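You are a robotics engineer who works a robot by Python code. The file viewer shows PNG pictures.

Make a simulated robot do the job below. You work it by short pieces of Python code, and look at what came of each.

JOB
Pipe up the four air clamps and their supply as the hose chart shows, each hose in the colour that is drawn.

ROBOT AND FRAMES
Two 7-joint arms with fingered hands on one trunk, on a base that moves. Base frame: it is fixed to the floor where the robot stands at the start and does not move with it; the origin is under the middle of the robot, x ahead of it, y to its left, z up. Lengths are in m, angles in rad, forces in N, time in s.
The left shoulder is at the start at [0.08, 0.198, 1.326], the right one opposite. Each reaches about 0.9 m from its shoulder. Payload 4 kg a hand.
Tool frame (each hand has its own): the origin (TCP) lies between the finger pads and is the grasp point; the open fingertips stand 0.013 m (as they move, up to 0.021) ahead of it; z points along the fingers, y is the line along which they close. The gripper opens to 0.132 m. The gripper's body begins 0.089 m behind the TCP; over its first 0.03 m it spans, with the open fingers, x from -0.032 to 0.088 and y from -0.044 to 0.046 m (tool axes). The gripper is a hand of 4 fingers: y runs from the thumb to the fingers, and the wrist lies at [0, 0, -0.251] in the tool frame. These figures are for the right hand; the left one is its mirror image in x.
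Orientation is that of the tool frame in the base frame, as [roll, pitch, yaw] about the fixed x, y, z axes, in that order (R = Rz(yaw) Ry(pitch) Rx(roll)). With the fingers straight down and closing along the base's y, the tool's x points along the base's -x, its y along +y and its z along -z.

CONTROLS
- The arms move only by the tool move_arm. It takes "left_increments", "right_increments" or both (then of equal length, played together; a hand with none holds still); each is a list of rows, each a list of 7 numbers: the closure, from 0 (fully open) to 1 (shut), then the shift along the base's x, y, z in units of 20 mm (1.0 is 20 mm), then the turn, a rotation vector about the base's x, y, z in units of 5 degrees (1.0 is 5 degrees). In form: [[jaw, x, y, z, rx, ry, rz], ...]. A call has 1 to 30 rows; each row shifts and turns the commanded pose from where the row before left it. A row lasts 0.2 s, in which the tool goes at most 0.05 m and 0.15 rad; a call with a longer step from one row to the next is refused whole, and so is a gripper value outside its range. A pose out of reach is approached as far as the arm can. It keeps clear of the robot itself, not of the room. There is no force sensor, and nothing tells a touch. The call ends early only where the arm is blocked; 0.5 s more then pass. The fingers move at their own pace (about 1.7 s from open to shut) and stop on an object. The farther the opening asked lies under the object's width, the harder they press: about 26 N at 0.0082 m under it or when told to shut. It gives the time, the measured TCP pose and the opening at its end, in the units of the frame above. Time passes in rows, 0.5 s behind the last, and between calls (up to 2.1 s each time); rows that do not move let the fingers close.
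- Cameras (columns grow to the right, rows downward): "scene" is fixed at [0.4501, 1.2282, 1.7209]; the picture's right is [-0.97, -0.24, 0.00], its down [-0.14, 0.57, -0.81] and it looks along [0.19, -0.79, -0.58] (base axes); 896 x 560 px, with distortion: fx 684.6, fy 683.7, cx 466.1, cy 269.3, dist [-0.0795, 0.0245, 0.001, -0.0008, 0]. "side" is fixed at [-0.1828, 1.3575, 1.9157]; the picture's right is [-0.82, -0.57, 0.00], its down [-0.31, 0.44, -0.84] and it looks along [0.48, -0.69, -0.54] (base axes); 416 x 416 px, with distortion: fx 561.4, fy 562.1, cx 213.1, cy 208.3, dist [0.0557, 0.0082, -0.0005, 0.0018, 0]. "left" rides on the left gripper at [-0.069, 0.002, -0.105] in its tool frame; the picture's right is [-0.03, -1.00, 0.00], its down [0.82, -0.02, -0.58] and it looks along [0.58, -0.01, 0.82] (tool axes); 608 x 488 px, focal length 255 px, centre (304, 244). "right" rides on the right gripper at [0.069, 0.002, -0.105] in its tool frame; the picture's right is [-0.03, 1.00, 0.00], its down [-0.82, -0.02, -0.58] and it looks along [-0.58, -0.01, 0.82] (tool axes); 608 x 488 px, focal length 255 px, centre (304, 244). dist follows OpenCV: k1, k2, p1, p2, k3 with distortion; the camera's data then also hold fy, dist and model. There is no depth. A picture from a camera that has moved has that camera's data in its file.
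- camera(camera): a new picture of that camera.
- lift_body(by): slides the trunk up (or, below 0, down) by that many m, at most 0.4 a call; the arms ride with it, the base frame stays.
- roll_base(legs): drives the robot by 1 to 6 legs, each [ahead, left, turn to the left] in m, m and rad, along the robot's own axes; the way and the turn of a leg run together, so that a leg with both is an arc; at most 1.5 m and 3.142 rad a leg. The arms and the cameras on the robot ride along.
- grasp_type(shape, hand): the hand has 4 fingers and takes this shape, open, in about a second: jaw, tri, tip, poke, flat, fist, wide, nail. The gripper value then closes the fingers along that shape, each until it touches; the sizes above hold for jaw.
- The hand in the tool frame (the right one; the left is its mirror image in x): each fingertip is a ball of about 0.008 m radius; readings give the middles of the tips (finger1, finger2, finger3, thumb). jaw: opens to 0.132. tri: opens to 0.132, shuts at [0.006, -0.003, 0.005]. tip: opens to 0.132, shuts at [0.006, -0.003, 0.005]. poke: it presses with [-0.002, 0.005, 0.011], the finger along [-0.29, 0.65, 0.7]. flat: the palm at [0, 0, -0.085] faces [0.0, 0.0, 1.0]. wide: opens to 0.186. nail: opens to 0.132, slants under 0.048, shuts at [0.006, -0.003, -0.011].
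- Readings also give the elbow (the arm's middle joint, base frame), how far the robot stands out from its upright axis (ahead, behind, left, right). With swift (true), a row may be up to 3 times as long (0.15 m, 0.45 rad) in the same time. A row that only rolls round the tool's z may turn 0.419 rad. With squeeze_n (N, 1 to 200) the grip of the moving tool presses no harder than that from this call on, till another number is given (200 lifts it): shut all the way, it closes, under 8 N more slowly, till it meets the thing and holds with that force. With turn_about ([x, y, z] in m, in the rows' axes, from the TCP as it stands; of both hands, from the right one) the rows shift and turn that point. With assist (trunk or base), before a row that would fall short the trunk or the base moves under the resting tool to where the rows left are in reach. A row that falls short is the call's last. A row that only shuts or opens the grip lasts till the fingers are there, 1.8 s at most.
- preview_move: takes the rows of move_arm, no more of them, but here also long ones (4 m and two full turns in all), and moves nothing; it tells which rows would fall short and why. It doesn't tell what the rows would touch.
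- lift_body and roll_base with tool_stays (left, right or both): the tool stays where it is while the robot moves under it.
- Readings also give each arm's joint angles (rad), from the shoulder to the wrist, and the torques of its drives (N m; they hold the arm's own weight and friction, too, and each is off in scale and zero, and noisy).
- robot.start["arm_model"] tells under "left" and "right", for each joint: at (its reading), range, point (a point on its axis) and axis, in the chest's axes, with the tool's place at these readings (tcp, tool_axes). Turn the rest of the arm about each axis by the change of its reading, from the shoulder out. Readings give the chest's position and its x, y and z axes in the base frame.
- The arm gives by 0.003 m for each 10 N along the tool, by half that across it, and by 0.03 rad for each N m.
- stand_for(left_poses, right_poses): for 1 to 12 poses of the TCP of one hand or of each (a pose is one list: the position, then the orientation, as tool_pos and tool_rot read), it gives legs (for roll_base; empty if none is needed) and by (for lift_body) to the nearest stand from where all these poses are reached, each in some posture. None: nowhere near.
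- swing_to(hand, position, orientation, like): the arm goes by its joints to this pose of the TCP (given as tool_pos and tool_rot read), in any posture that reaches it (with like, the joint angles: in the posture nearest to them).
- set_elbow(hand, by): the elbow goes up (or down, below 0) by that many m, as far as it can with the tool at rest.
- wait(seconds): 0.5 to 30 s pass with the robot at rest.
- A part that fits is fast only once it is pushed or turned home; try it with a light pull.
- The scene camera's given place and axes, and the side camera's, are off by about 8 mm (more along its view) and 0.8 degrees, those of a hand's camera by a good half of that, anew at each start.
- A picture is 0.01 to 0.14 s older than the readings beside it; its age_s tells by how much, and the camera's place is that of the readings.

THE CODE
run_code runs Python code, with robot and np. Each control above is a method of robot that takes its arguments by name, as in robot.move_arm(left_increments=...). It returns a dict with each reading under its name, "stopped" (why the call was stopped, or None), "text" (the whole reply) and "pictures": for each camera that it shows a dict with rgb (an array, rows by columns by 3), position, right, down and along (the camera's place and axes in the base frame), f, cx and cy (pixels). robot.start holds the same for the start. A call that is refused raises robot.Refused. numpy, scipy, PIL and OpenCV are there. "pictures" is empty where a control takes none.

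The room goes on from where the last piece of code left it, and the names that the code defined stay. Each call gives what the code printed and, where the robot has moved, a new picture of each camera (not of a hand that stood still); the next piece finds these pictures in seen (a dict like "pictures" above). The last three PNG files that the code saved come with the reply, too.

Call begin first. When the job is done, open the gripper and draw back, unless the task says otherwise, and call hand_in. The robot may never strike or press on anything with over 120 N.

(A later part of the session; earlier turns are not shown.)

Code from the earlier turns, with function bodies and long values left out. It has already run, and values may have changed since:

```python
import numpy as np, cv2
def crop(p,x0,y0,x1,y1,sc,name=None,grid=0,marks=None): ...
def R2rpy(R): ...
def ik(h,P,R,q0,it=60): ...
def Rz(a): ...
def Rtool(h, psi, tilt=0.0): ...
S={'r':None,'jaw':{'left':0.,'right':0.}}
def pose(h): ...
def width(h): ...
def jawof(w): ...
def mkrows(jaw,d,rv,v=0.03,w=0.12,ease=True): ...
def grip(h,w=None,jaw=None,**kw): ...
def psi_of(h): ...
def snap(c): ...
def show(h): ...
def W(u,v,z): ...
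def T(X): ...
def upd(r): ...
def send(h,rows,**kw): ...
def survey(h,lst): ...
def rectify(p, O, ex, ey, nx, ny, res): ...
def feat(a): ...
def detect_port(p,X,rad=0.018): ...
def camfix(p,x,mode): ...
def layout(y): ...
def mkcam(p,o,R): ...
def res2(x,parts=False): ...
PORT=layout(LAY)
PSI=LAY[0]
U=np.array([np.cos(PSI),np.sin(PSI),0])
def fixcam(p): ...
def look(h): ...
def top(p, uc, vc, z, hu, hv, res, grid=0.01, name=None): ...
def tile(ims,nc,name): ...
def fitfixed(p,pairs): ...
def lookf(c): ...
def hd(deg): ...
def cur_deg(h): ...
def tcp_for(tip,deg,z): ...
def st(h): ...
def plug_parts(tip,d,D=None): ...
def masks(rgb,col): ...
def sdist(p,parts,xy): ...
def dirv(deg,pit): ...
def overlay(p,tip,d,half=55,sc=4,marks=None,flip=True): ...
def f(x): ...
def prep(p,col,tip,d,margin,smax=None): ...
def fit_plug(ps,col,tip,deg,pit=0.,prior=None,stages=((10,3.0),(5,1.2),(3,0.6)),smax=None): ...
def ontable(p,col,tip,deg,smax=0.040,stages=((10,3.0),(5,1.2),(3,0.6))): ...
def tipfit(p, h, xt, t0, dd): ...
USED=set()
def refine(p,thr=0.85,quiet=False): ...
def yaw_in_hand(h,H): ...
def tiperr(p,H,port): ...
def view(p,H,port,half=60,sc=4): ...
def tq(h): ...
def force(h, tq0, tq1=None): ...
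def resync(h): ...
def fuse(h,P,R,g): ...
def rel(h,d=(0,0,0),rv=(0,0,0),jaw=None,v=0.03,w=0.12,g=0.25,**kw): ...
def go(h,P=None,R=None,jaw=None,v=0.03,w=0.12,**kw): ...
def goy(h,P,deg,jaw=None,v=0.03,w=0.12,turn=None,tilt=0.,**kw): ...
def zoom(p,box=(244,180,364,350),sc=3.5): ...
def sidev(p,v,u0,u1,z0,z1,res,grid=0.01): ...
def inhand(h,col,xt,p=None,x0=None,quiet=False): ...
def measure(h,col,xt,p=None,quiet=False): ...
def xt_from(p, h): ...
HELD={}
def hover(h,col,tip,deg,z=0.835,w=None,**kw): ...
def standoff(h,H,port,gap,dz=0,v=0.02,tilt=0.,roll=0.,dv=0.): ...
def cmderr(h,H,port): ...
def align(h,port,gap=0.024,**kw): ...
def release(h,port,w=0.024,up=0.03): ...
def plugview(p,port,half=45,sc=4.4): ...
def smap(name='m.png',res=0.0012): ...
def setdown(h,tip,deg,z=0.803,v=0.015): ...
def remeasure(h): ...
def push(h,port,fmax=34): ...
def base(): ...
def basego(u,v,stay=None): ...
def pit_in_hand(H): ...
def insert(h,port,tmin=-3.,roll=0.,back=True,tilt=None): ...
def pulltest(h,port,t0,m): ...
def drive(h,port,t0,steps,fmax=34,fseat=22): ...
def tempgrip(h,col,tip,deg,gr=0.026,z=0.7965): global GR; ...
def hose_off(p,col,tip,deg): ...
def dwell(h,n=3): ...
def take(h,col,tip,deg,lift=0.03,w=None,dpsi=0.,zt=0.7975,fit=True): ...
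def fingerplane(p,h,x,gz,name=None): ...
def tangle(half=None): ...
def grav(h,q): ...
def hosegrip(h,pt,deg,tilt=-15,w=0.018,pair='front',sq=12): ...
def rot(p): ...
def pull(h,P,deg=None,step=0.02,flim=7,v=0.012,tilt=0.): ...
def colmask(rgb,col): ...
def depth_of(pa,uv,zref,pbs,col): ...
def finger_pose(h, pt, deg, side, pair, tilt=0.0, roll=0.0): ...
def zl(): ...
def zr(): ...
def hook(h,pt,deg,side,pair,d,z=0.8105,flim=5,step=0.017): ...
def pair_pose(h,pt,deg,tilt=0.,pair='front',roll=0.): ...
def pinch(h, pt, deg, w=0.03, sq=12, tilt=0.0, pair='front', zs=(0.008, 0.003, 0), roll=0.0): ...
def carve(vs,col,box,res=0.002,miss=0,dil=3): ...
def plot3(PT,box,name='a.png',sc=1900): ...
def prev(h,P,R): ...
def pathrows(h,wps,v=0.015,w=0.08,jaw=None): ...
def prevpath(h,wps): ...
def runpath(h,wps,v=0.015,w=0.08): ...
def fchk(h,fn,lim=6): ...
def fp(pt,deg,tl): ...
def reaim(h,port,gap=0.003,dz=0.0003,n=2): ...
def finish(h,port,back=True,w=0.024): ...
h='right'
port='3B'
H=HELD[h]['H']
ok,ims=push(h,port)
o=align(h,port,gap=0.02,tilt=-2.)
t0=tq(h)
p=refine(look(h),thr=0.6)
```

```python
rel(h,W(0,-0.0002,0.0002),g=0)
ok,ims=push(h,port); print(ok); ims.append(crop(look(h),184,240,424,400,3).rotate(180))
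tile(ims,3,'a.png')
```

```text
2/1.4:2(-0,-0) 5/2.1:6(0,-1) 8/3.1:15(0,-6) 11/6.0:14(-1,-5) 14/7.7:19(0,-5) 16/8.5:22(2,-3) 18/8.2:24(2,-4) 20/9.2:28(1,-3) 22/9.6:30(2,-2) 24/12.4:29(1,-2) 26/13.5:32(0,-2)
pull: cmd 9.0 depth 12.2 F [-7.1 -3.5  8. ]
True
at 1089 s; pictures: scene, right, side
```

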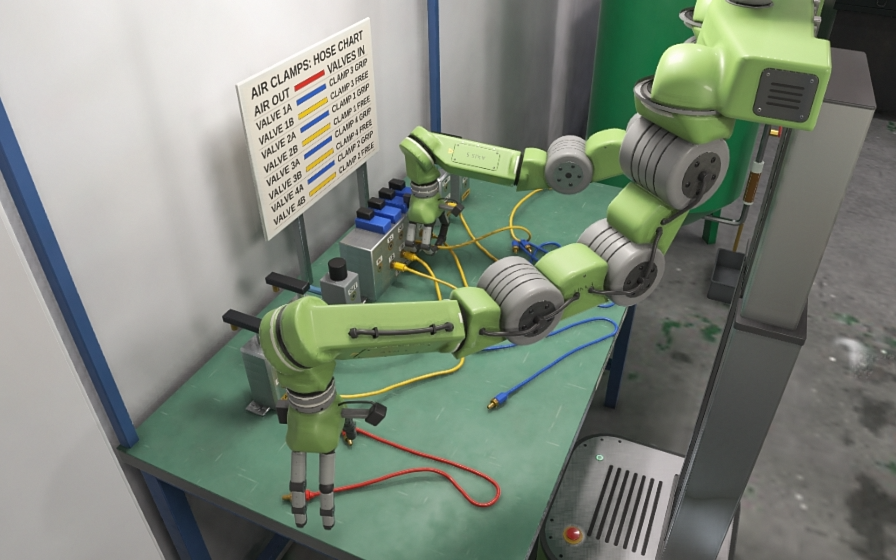

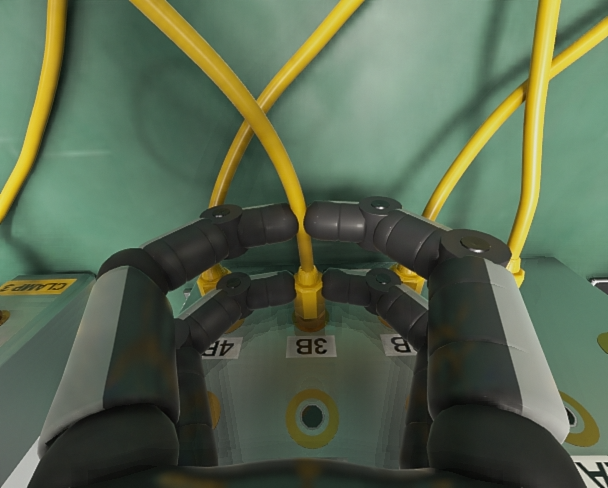

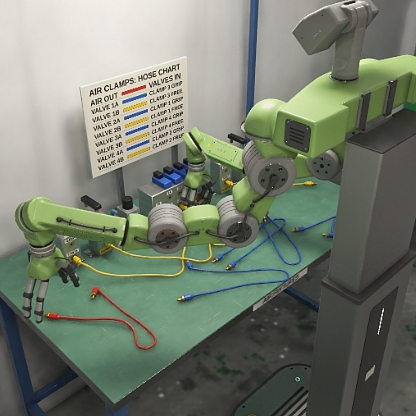

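```python
print(force(h,S['t0']).round(1))
rel(h,(0,0,-0.001),g=0); grip(h,0.02); print(force(h,S['t0']).round(1))
rel(h,W(-0.002,0,0.006),v=0.003,g=0); print(force(h,S['t0']).round(1))
rel(h,W(-0.008,0,0.022),v=0.008); USED.add(port)
go(h,W(0.755,0.139,0.90),Rtool(h,PSI,np.radians(10)),v=0.02); p1=look(h)
goy(h,W(0.785,0.06,0.905),60,tilt=5,jaw=0.0); p2=look(h); st(h)
tile([crop(p1,154,170,454,420,3).rotate(180),crop(p2,100,200,420,450,3).rotate(180)],2,'a.png')
```

```text
[ 2.2 -2.7  6.3]
[-0.2 -2.2 -2. ]
[-0.  -0.2  1.1]
right uvz [0.7855 0.0606 0.9071] deg 60.0 zax [ 0.0445  0.0804 -0.9958] w 0.132 q [-0.084, 0.082, 0.984, 0.883, 2.288, 2.429, -0.288]
at 1097 s; pictures: scene, right, side, a.png
```

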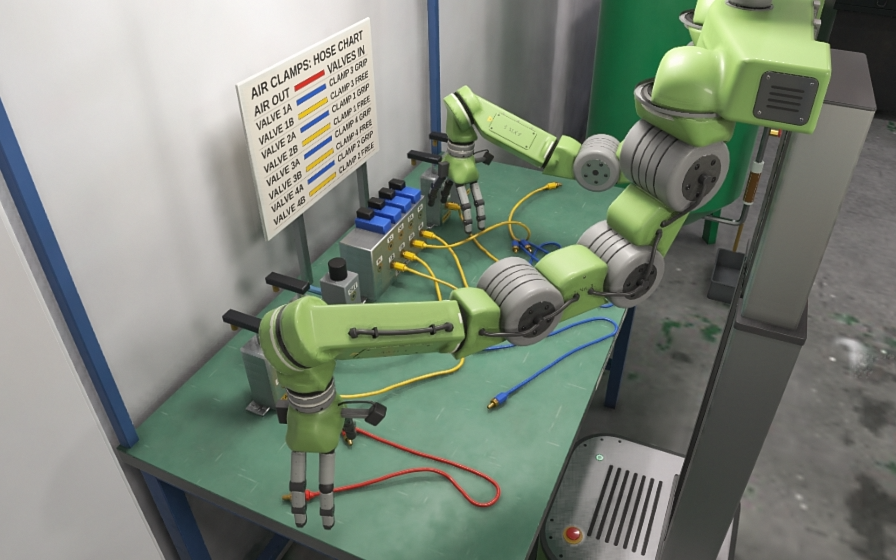

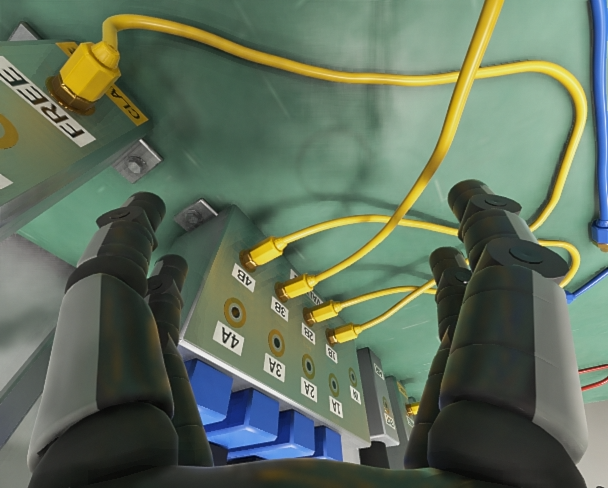

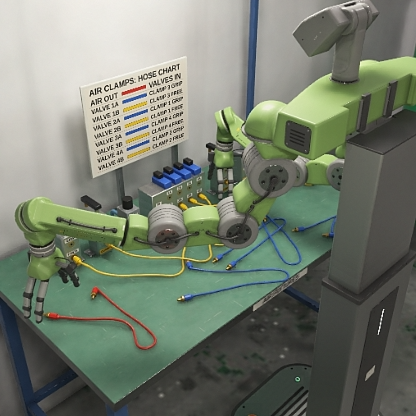

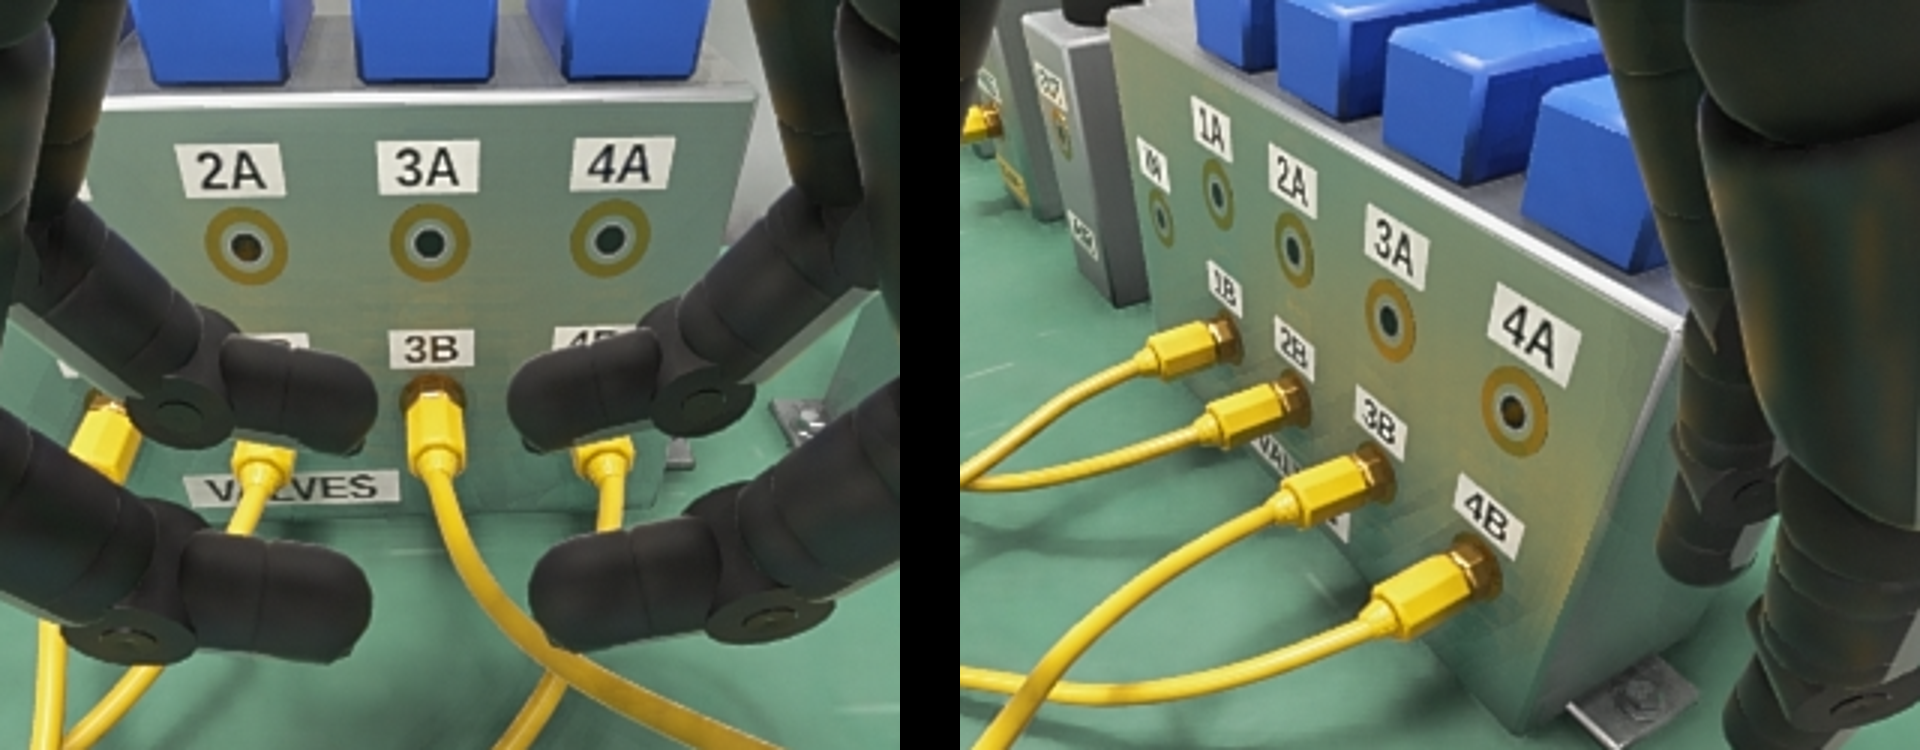

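```python
def seat(p,port,col):
    def prior(tip,d):
        e=T(tip-PORT[port]); dd=T(d); return [e[1]/0.0003,e[2]/0.0003,dd[1]/0.004,dd[2]/0.004]
    t,dg,pit,e=fit_plug([p],col,PORT[port]+U*0.014,0,0,prior=prior,stages=((5,1.2),(3,0.6)))
    return round(float(T(t-PORT[port])[0]*1000),1),round(e,2)
q=refine(p2,thr=0.7)
print({k:seat(q,k,'yellow') for k in ('1B','2B','3B','4B','C3F')})
tile([plugview(q,k,30,6) for k in ('1B','2B','3B','4B')],4,'b.png')
rel(h,W(-0.06,0,0.0),v=0.02); goy(h,W(0.70,-0.06,0.94),0)
basego(0.16,0.0)
goy(h,W(0.66,-0.24,0.93),-60); pa=look(h); top(pa,0.68,-0.2,0.805,0.15,0.22,0.0005,0.02,'a.png'); smap()
```

```text
ports [('IN', 0.77), ('1A', 0.87), ('2A', 0.88), ('3A', 0.91), ('4A', 0.93)] corr [-0.   0.1 -0.1 -0.1  0.1  0.1]
{'1B': (13.3, 0.31), '2B': (14.4, 0.32), '3B': (14.3, 0.36), '4B': (12.7, 0.37), 'C3F': (14.9, 0.51)}
base [0.165 0.006 0.012] chest z 1.3089
at 1105 s; pictures: scene, right, left, side, b.png, a.png, m.png
```

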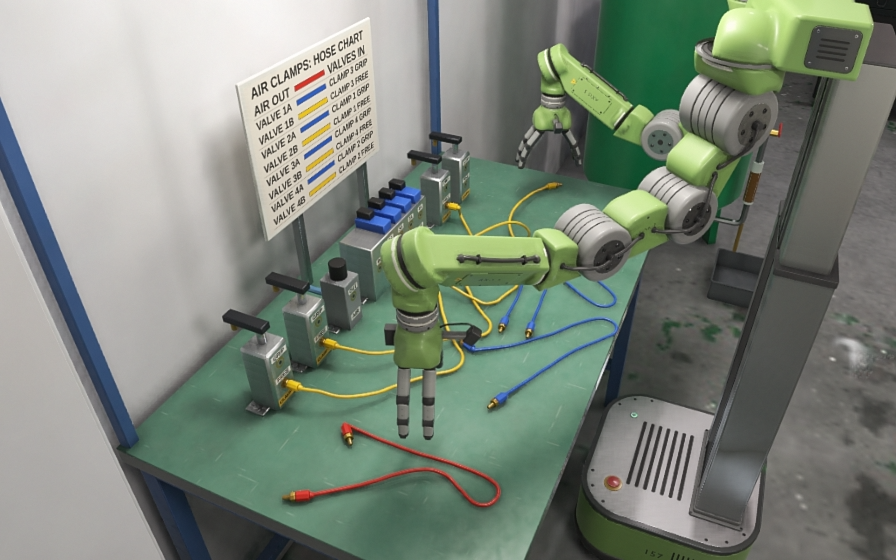

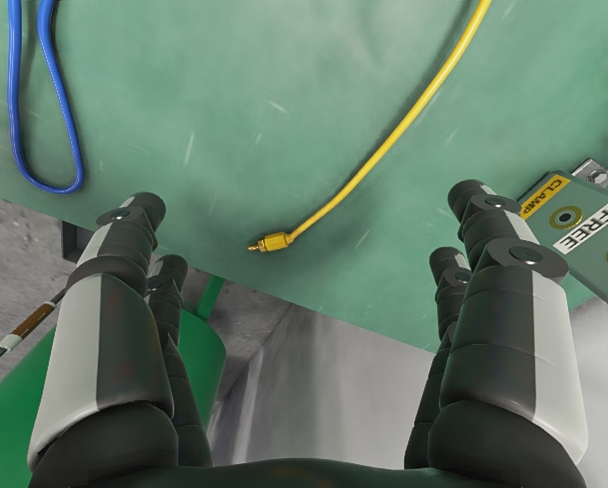

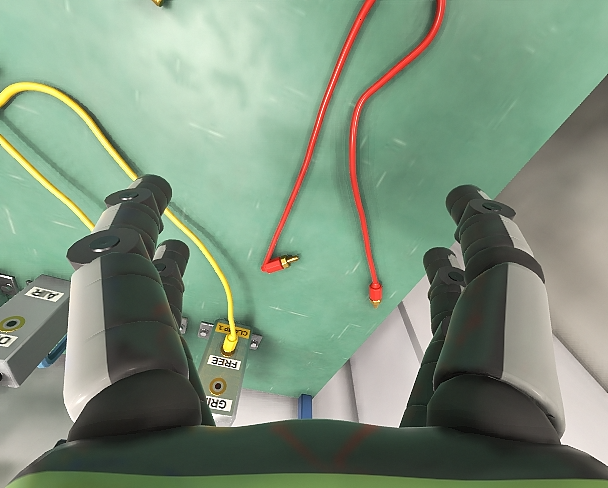

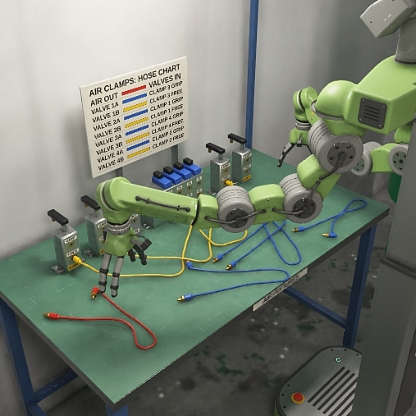

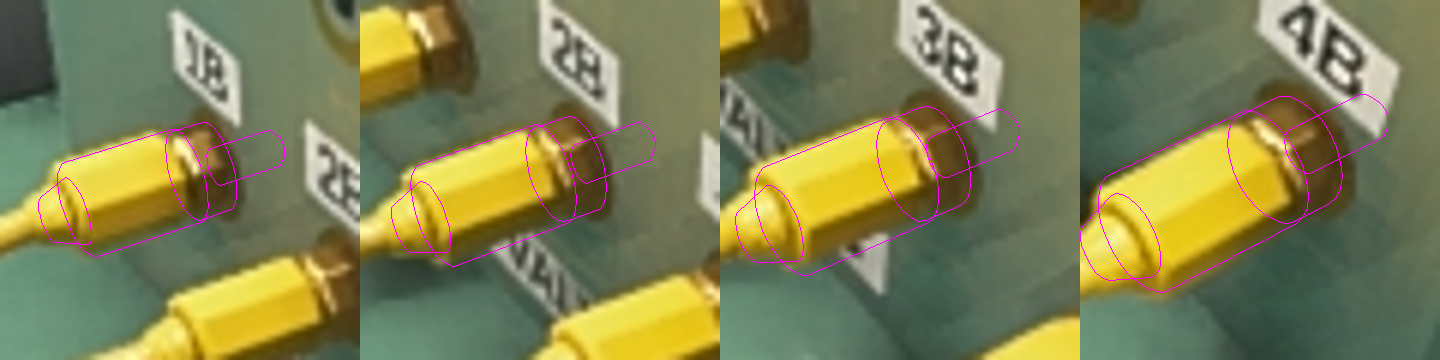

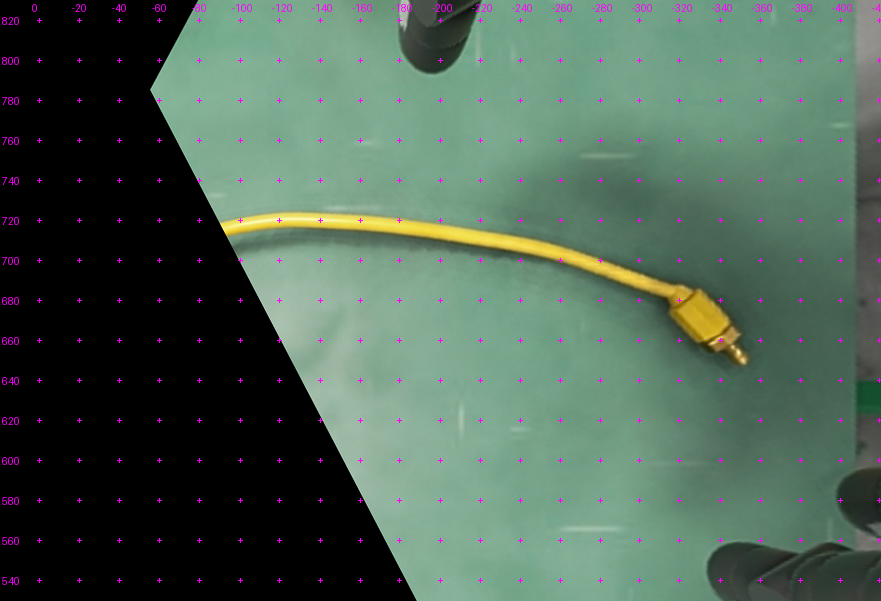

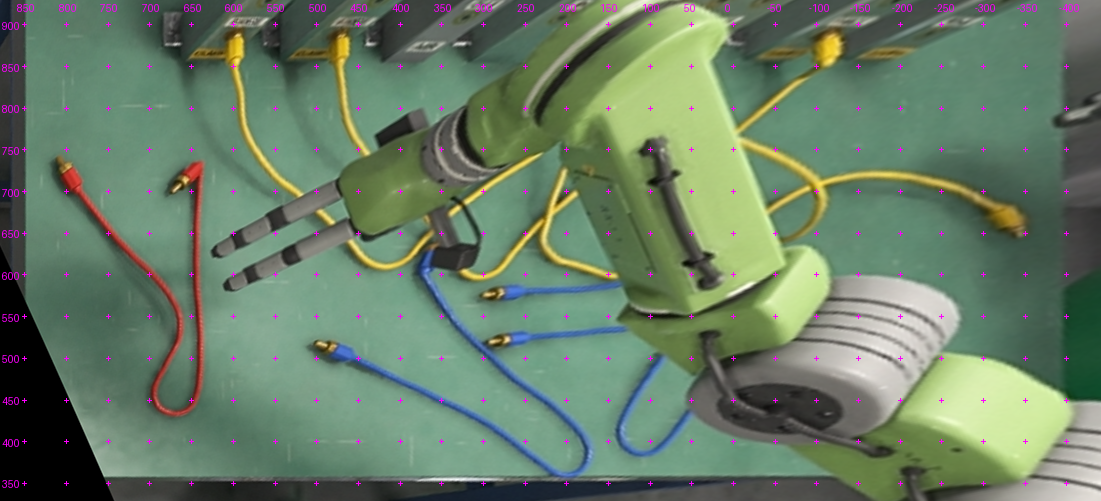

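```python
h='right'; GR=0.034
goy('left',W(0.52,0.62,0.96),20)
tip,dg,o=hover(h,'yellow',(0.648,-0.353),-135,w=0.036); st(h)
H,ims=take(h,'yellow',tip,dg,lift=0.04,w=0.036,dpsi=9)
tile([o]+ims,4,'a.png')
```

```text
plug [ 0.6492 -0.3499  0.808 ] deg -136.2 e 0.17
right uvz [ 0.6847 -0.3168  0.8351] deg -135.2 zax [-0.0068 -0.0017 -1.    ] w 0.0353 q [0.29, 0.304, 0.145, 1.489, 2.14, 2.524, 2.649]
plug [ 0.6491 -0.3502  0.808 ] deg -135.5 e 0.20
down: cmd z 0.7935 meas 0.7973 F [-0.7  0.8 -4.4] 
xt 0.0552
tip(tool) [-54.   -3.2 -11.4] yaw -6.2 pit 1.0 e 0.28 0.11 
tips y [ 0.0071  0.0126 -0.0129 -0.0107]
at 1119 s; pictures: scene, right, left, side, a.png
```

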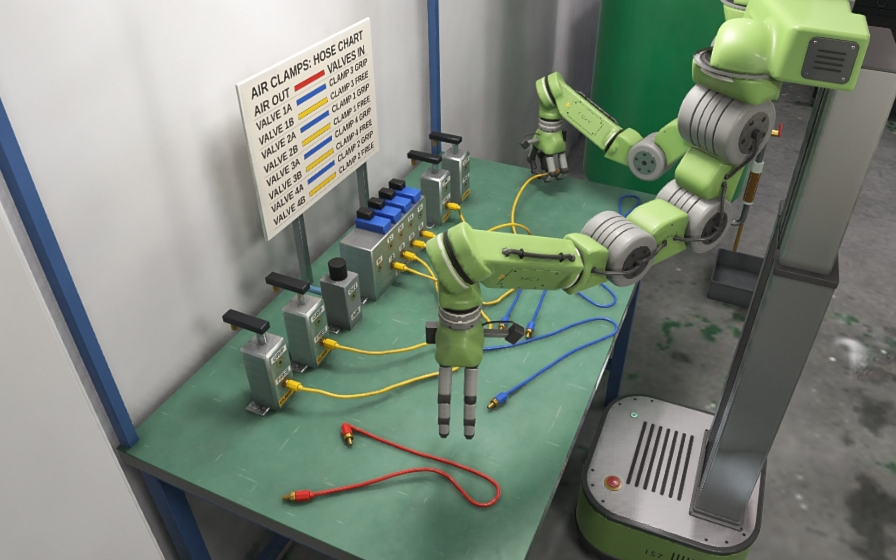

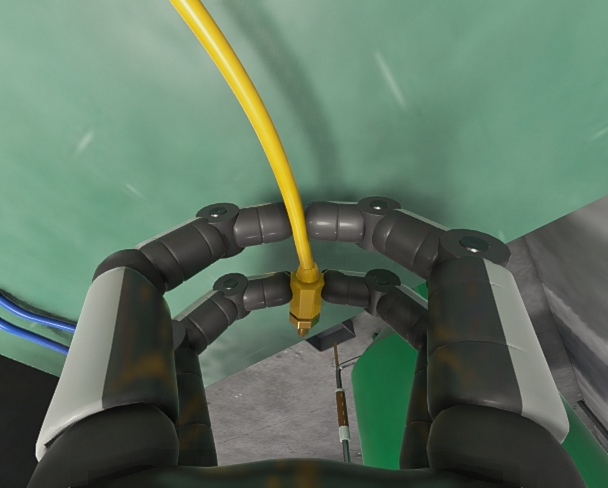

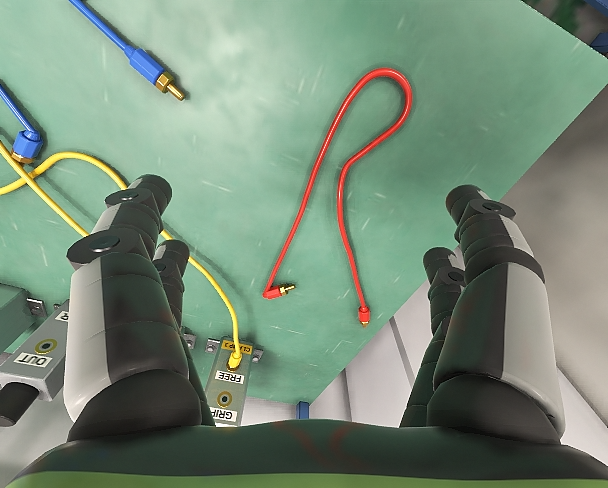

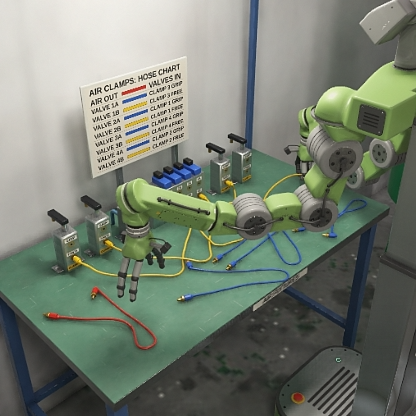

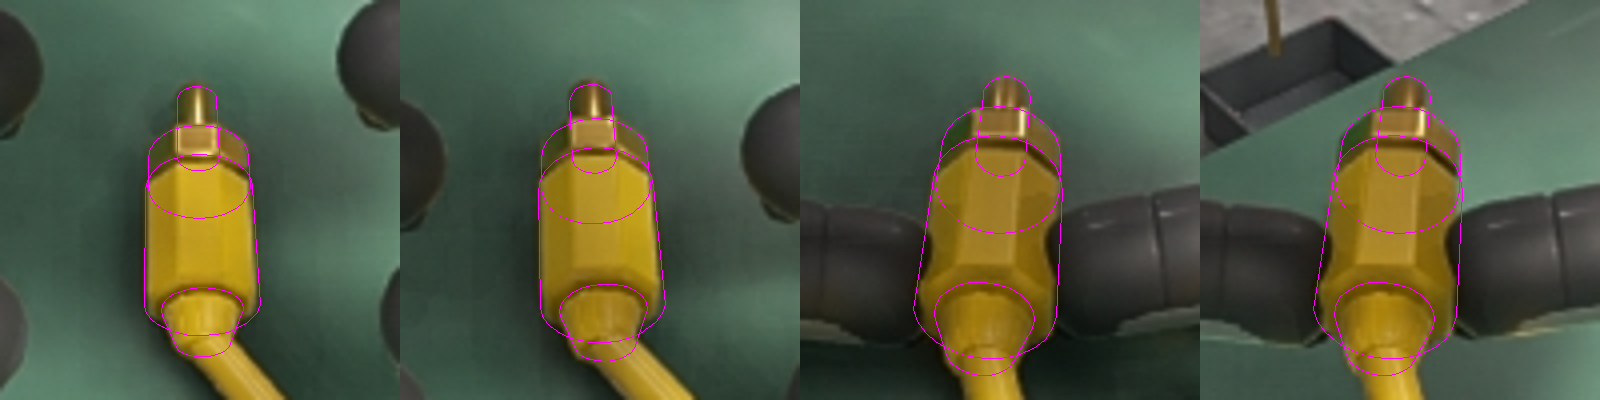

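```python
goy('left',W(0.64,0.16,0.95),-70,tilt=12); ims=[rot(look('left'))]
h='right'
ok=pull(h,W(0.67,-0.32,0.90),-100,step=0.02,flim=5); ims.append(rot(look('left')))
if ok: ok=pull(h,W(0.66,-0.31,0.955),-70,step=0.02,flim=5); ims.append(rot(look('left')))
tile(ims,3,'a.png')
```

```text
force [ 3.6 -0.6 -3.7] at [ 0.67   -0.32    0.9001] [5.  3.5 5.2]
at 1127 s; pictures: scene, right, left, side, a.png
```

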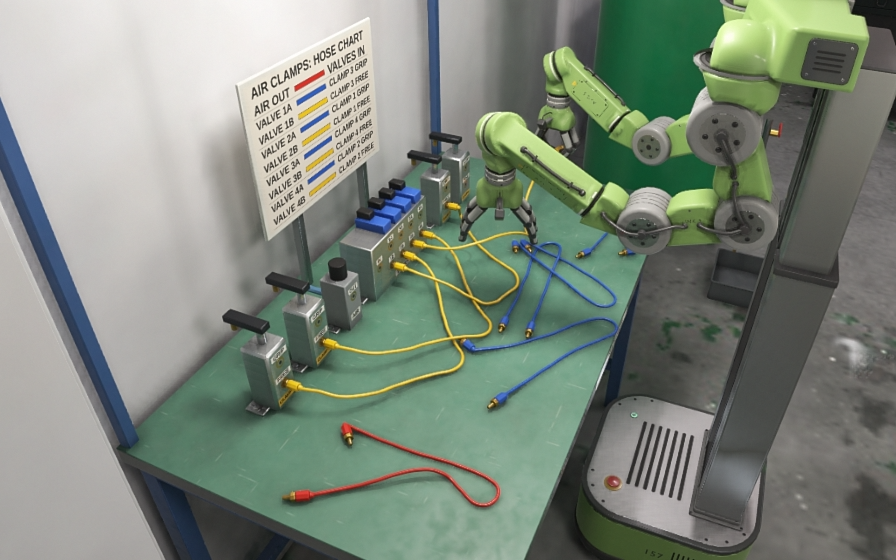

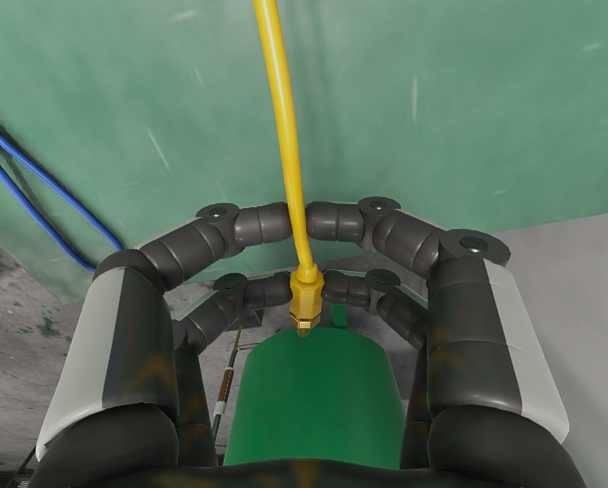

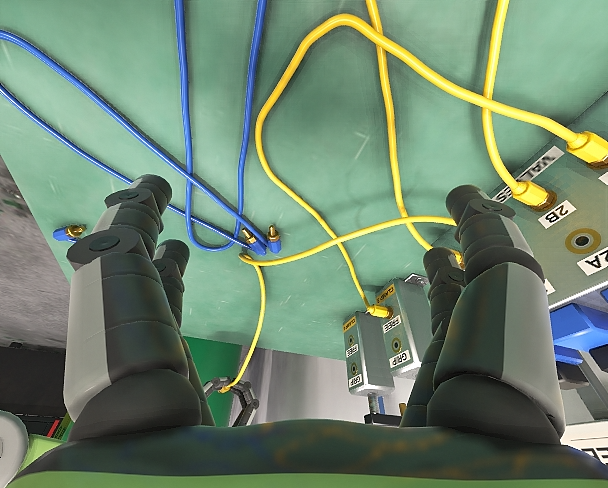

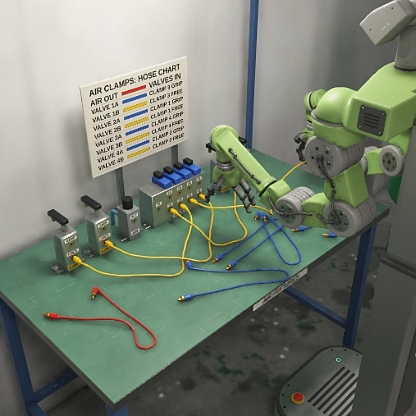

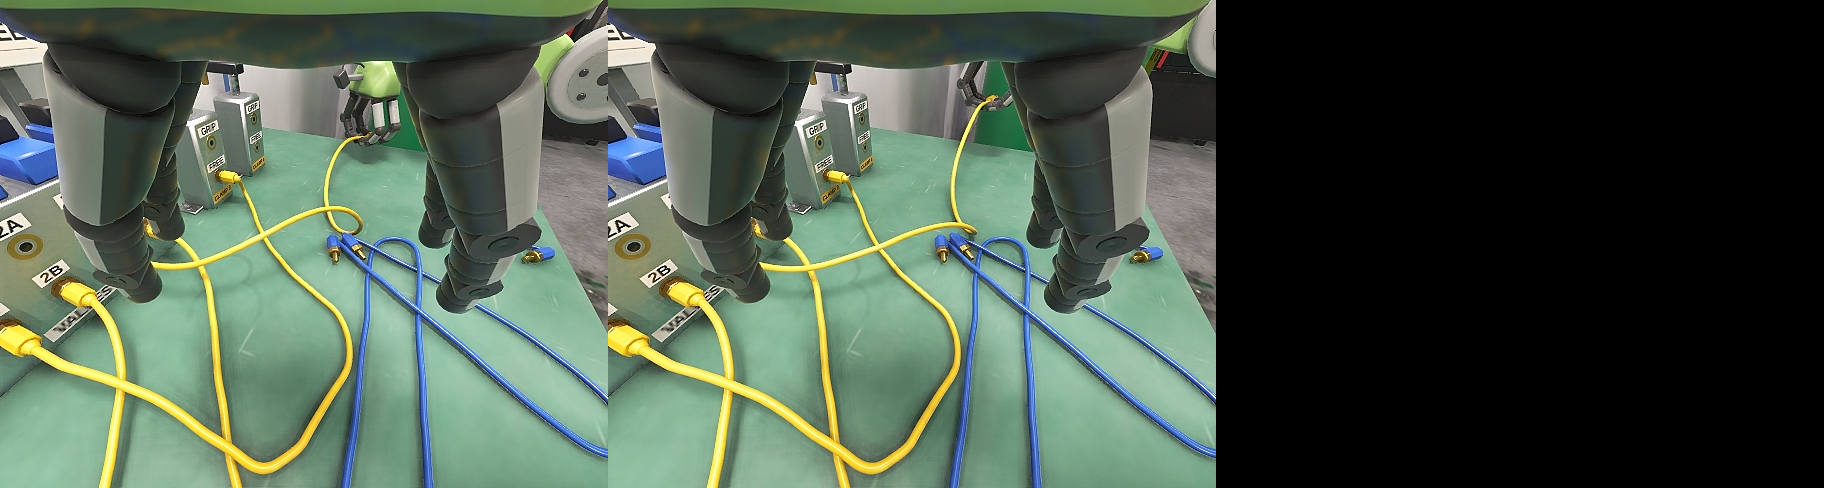

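```python
h='right'
goy(h,W(0.68,-0.26,0.92),-50,v=0.015,w=0.08); ims=[rot(look('left'))]
goy(h,W(0.725,-0.168,0.858),0,v=0.015,w=0.08); ims.append(rot(look('left')))
goy('left',W(0.62,0.30,0.96),-20)
basego(0.22,-0.03,stay='right'); st(h)
o,p=remeasure(h); print(S['fitok']); tile(ims+[o],3,'a.png')
```

```text
base [ 0.22  -0.032  0.007] chest z 1.3076
right uvz [ 0.7228 -0.1679  0.8568] deg 0.0 zax [ 0.003   0.0046 -1.    ] w 0.0073 q [-0.131, -0.122, 0.908, 1.108, 2.222, 2.419, 0.789]
tip(tool) [-54.   -1.4 -11.9] yaw -2.9 pit 1.7 e 0.47 0.54 BAD FIT
tips y [ 0.0071  0.0126 -0.0129 -0.0107]
False
at 1137 s; pictures: scene, right, left, side, a.png
```

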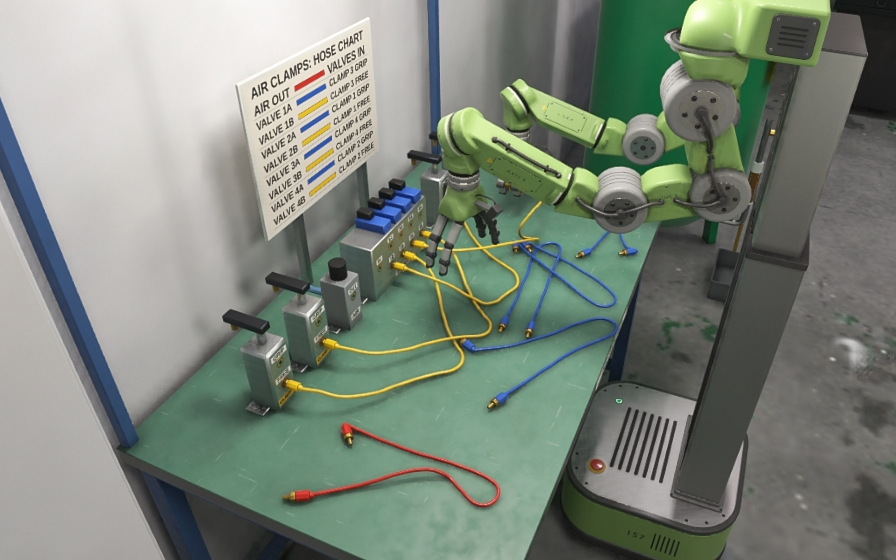

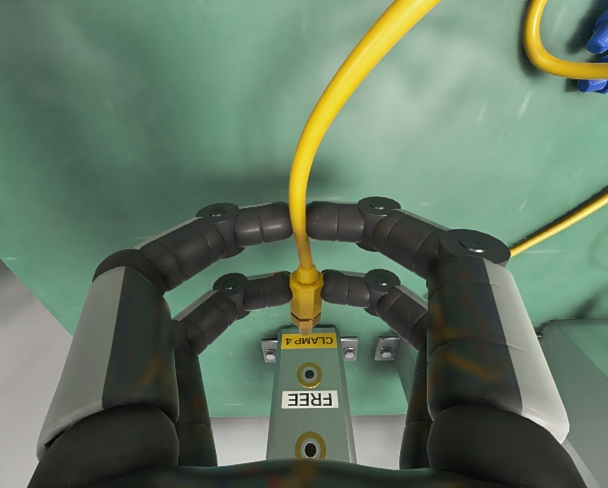

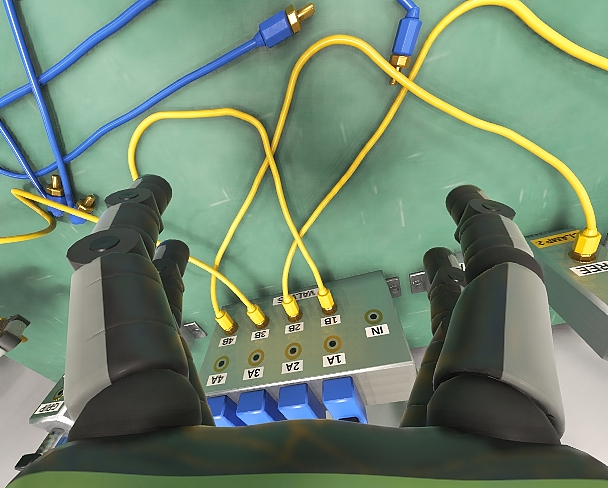

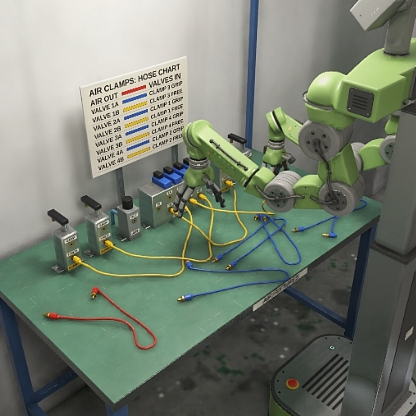

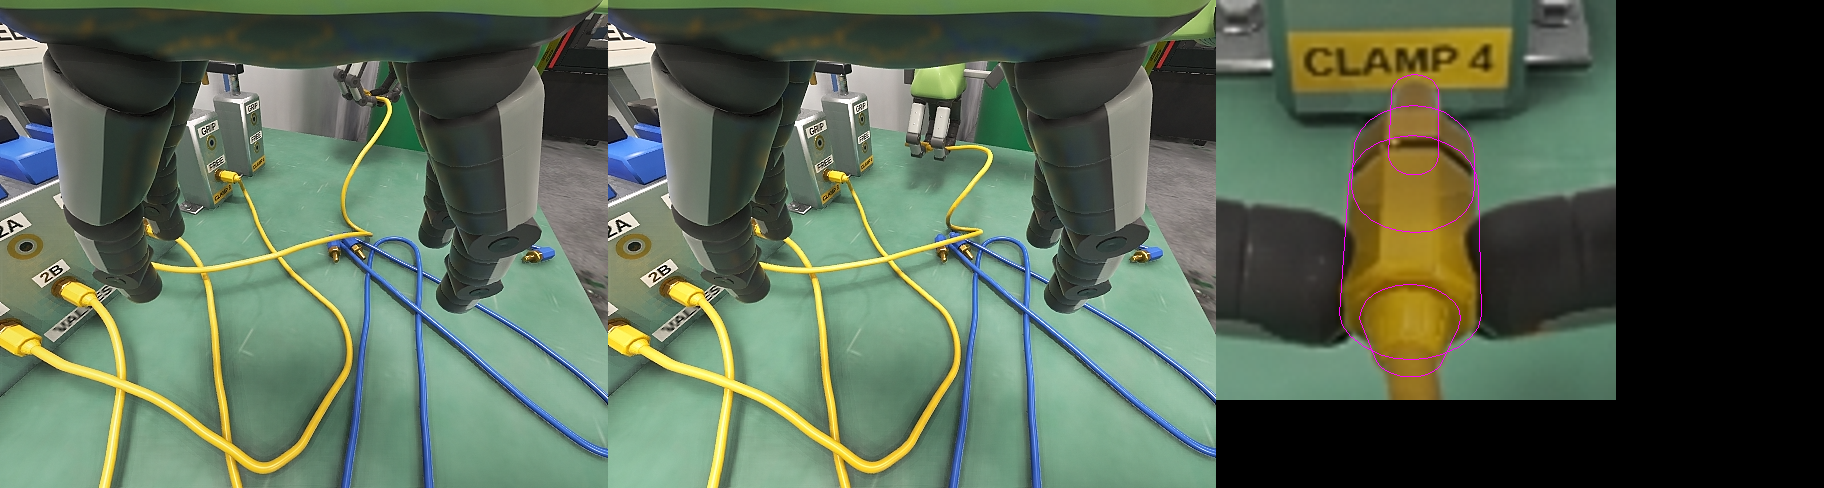

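```python
def align2(h,port,tilt=0.,roll=0.,dz=0.0002):
    H=HELD[h]['H']; standoff(h,H,port,0.022,v=0.012,tilt=tilt,roll=roll)
    if S['short']: return None
    for gap,thr,gain in ((0.022,0.75,1.0),(0.010,0.7,0.8),(0.005,0.6,0.6)):
        d=-gap-cmderr(h,H,port)[0]
        if abs(d)>0.0015: rel(h,U*d,v=0.006,g=0)
        dwell(h,3); p=refine(look(h),thr=thr,quiet=True); e=tiperr(p,H,port)-np.array([0,0,dz]); print('err',(e*1000).round(1),end='; ')
        fuse(h,*p['tool'],0.6)
        if max(abs(e[1:]))>0.0002: rel(h,W(0,-e[1],-e[2])*gain,g=0)
    print(); return view(p,H,port,50)
def insert(h,port,tmin=-3.,roll=0.,tilt=None,w=0.024):
    H=HELD[h]['H']; tl=max(0.6*pit_in_hand(H),tmin) if tilt is None else tilt
    o=align2(h,port,tilt=tl,roll=roll)
    if S['short']: return False,[]
    ok,ims=push(h,port); ims=[o]+ims; print(port,'OK' if ok else 'FAILED')
    if ok: ims.append(finish(h,port,w=w))
    return ok,ims
h='right'
go(h,W(0.70,-0.168,0.85),v=0.01); dwell(h,2)
o,p=remeasure(h); print(S['fitok'],pit_in_hand(HELD[h]['H'])); ims=[]
if S['fitok']: ok,ims=insert(h,'C4F',tmin=-1)
tile([o]+ims,5,'a.png')
```

```text
tip(tool) [-54.   -1.5 -10.9] yaw -3.1 pit 0.1 e 0.18 0.10 
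tips y [ 0.0071  0.0126 -0.0129 -0.0107]
True -0.10555410719668148
err [-21.9   0.4  -0.2]; err [-10.1  -0.4   0.5]; err [-4.6  0.7 -0.2]; 
2/1.4:0(0,-0) 5/2.6:4(0,-1) 8/5.1:7(0,-1) 11/8.3:7(0,-0) 14/9.7:12(0,-0) 16/10.8:13(-0,-1) 18/13.5:11(-1,-0) 20/14.3:14(1,-1) 22/14.6:15(-0,0) 24/14.8:22(1,-2) 26/15.5:27(1,-3)
pull: cmd 11.0 depth 13.6 F [-6.  -0.9  2.7]
C4F OK
at 1159 s; pictures: scene, right, side, a.png
```

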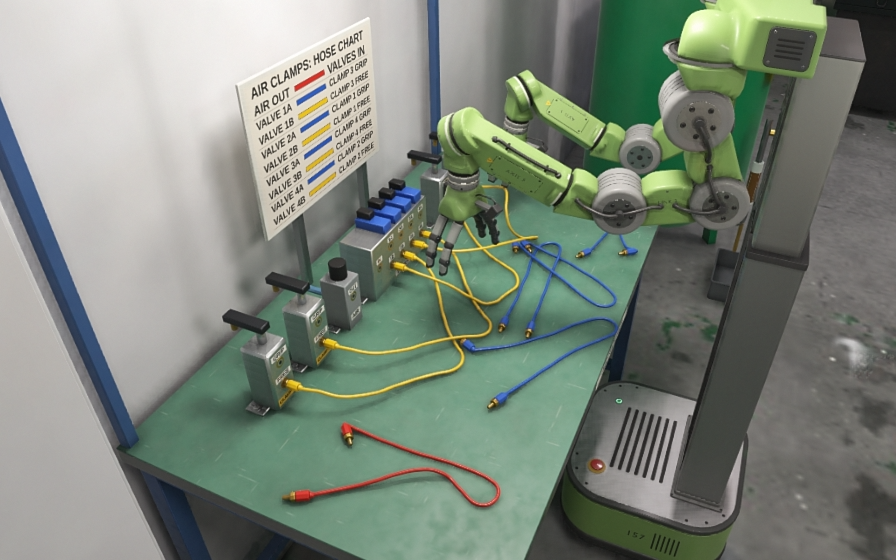

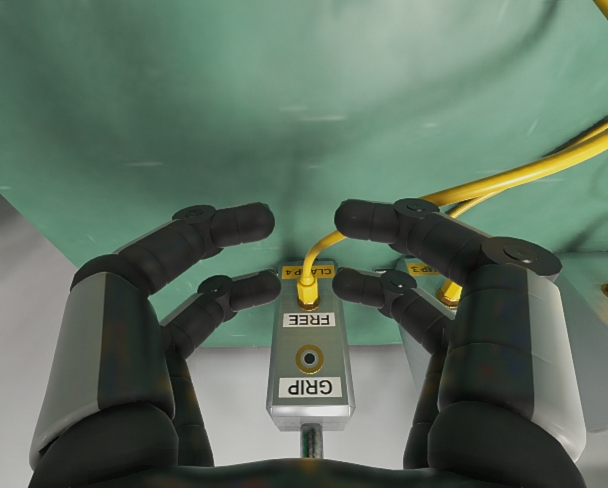

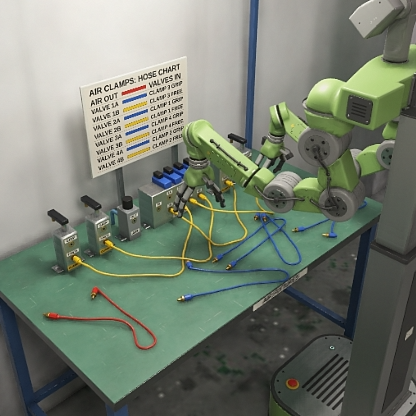

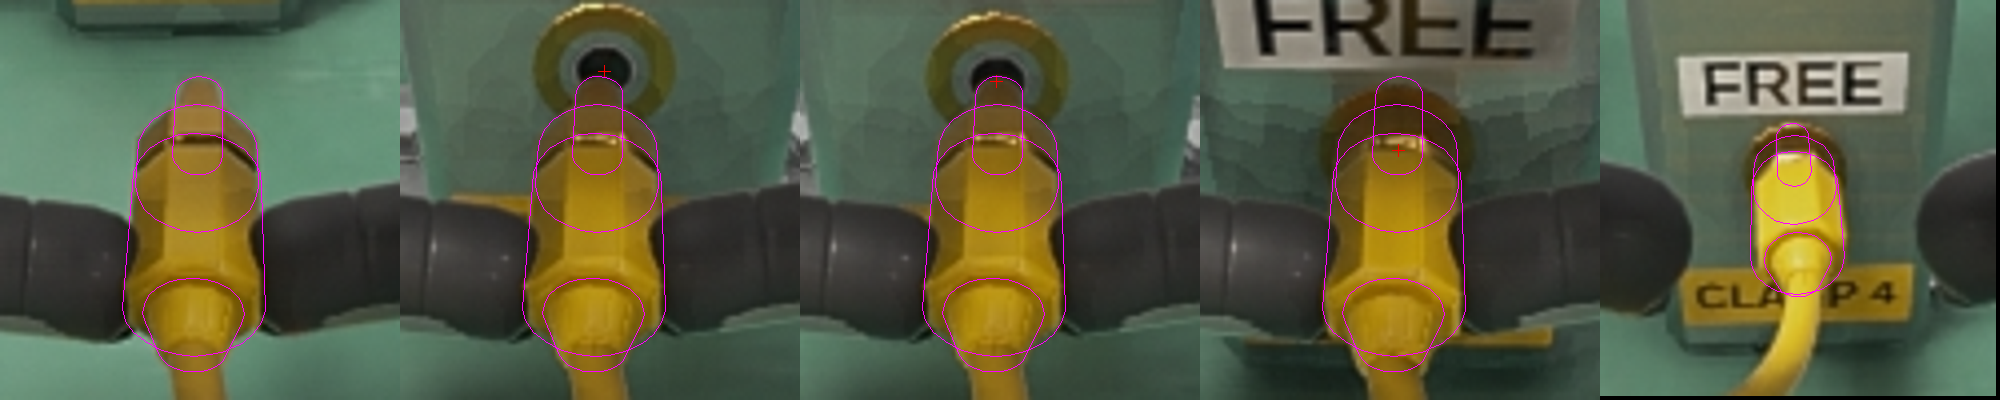

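```python
rel('right',W(-0.03,0,0.05),v=0.02); goy('right',W(0.64,-0.36,0.97),0)
goy('left',W(0.64,0.28,0.96),20)
basego(0.20,0.46)
h='left'; GR=0.035
tip,dg,o=hover(h,'red',(0.737,0.808),36); st(h)
tile([o,rot(look(h))],2,'a.png')
```

```text
!! right hand out of reach, approached as far as the arm can row 8 (row 8: joint 3, 6 at its end (1 is at the shoulder); short by 0.009 m and 0.017 rad)
base [0.198 0.459 0.006] chest z 1.3074
plug [0.744  0.8107 0.808 ] deg 31.2 e 0.12
left uvz [0.6935 0.7776 0.8358] deg 35.9 zax [ 0.0023 -0.0015 -1.    ] w 0.0322 q [0.279, -0.103, 0.881, 1.061, 2.285, 2.328, 1.056]
at 1169 s; pictures: scene, right, left, side, a.png
```

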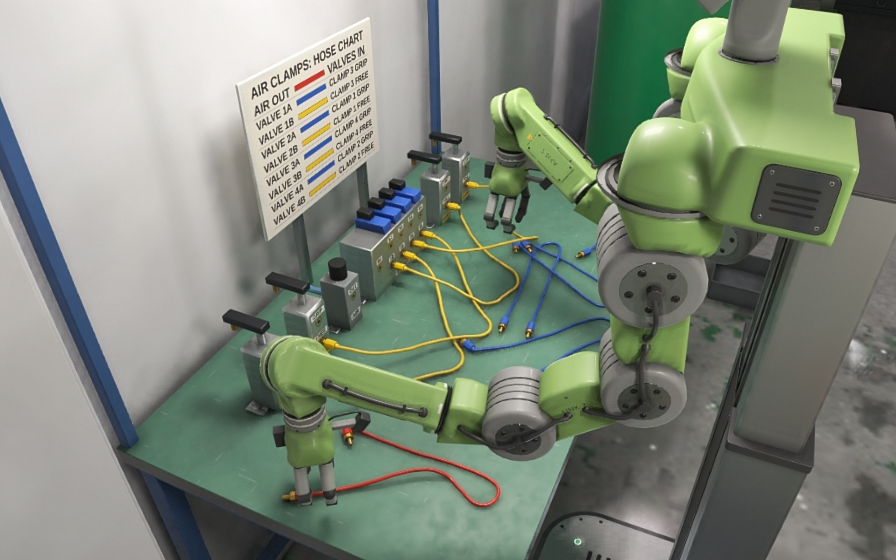

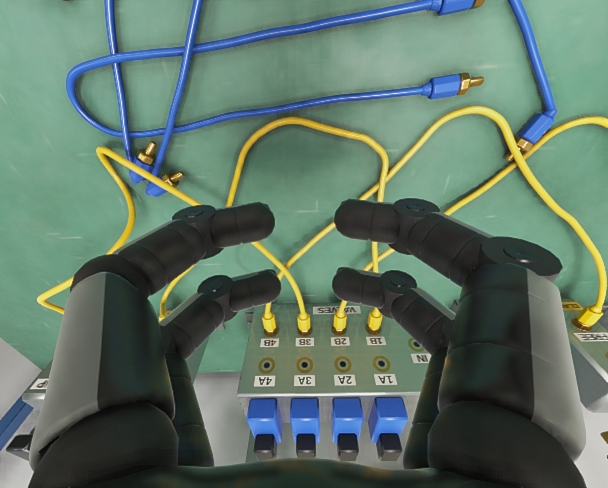

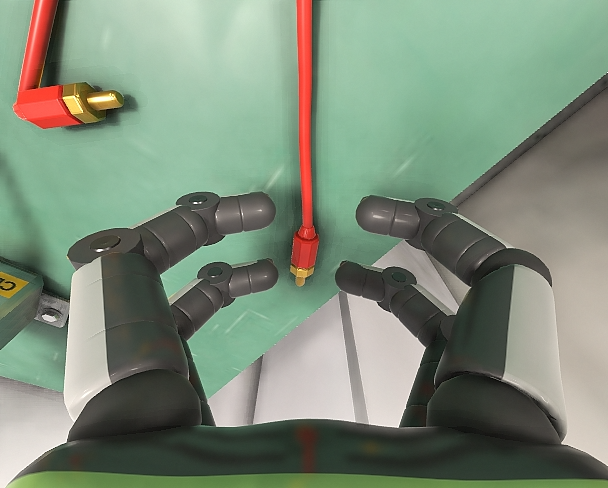

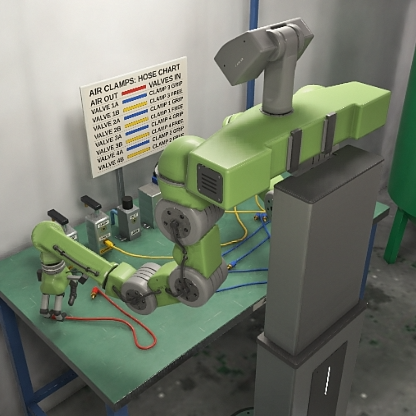

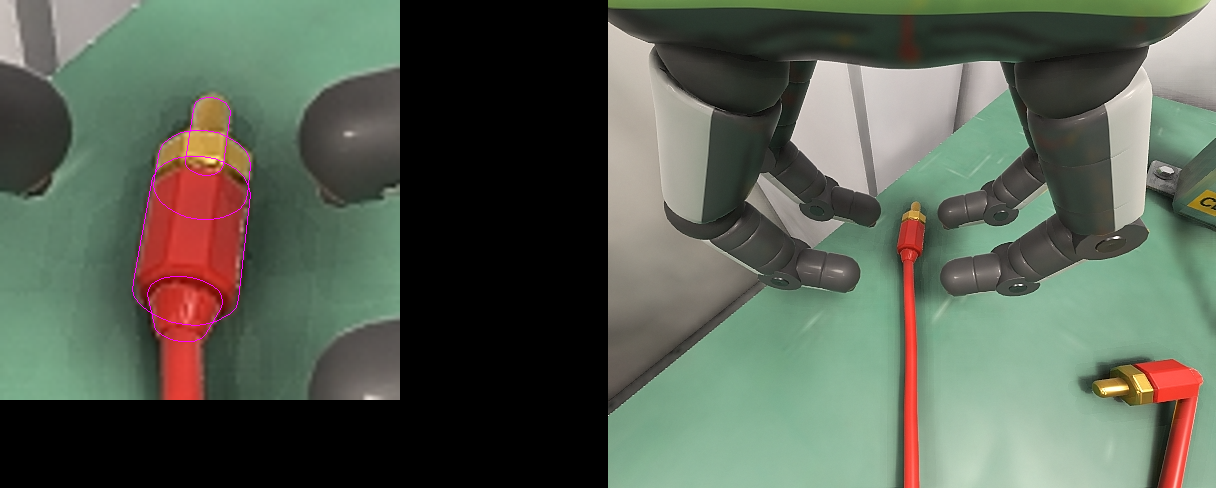

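```python
h='left'
H,ims=take(h,'red',tip,dg,lift=0.04,w=0.028,dpsi=2)
if H is not None and S['fitok']:
    goy(h,W(0.69,0.74,0.93),15,v=0.015)
    st('right')
tile(ims,3,'a.png')
```

```text
plug [0.7424 0.8114 0.808 ] deg 30.9 e 0.12
down: cmd z 0.7965 meas 0.7960 F [-0.3  1.1 -3.5] 
xt 0.0567
tip(tool) [ 55.    0.  -11.7] yaw -0.9 pit 1.3 e 0.16 0.16 
tips y [ 0.0081  0.0132 -0.0124 -0.0092]
right uvz [0.6271 0.1496 0.965 ] deg -0.2 zax [ 0.023  -0.0017 -0.9997] w 0.0247 q [0.325, -0.55, 1.569, 1.059, 1.874, 2.836, -0.016]
at 1179 s; pictures: scene, left, side, a.png
```

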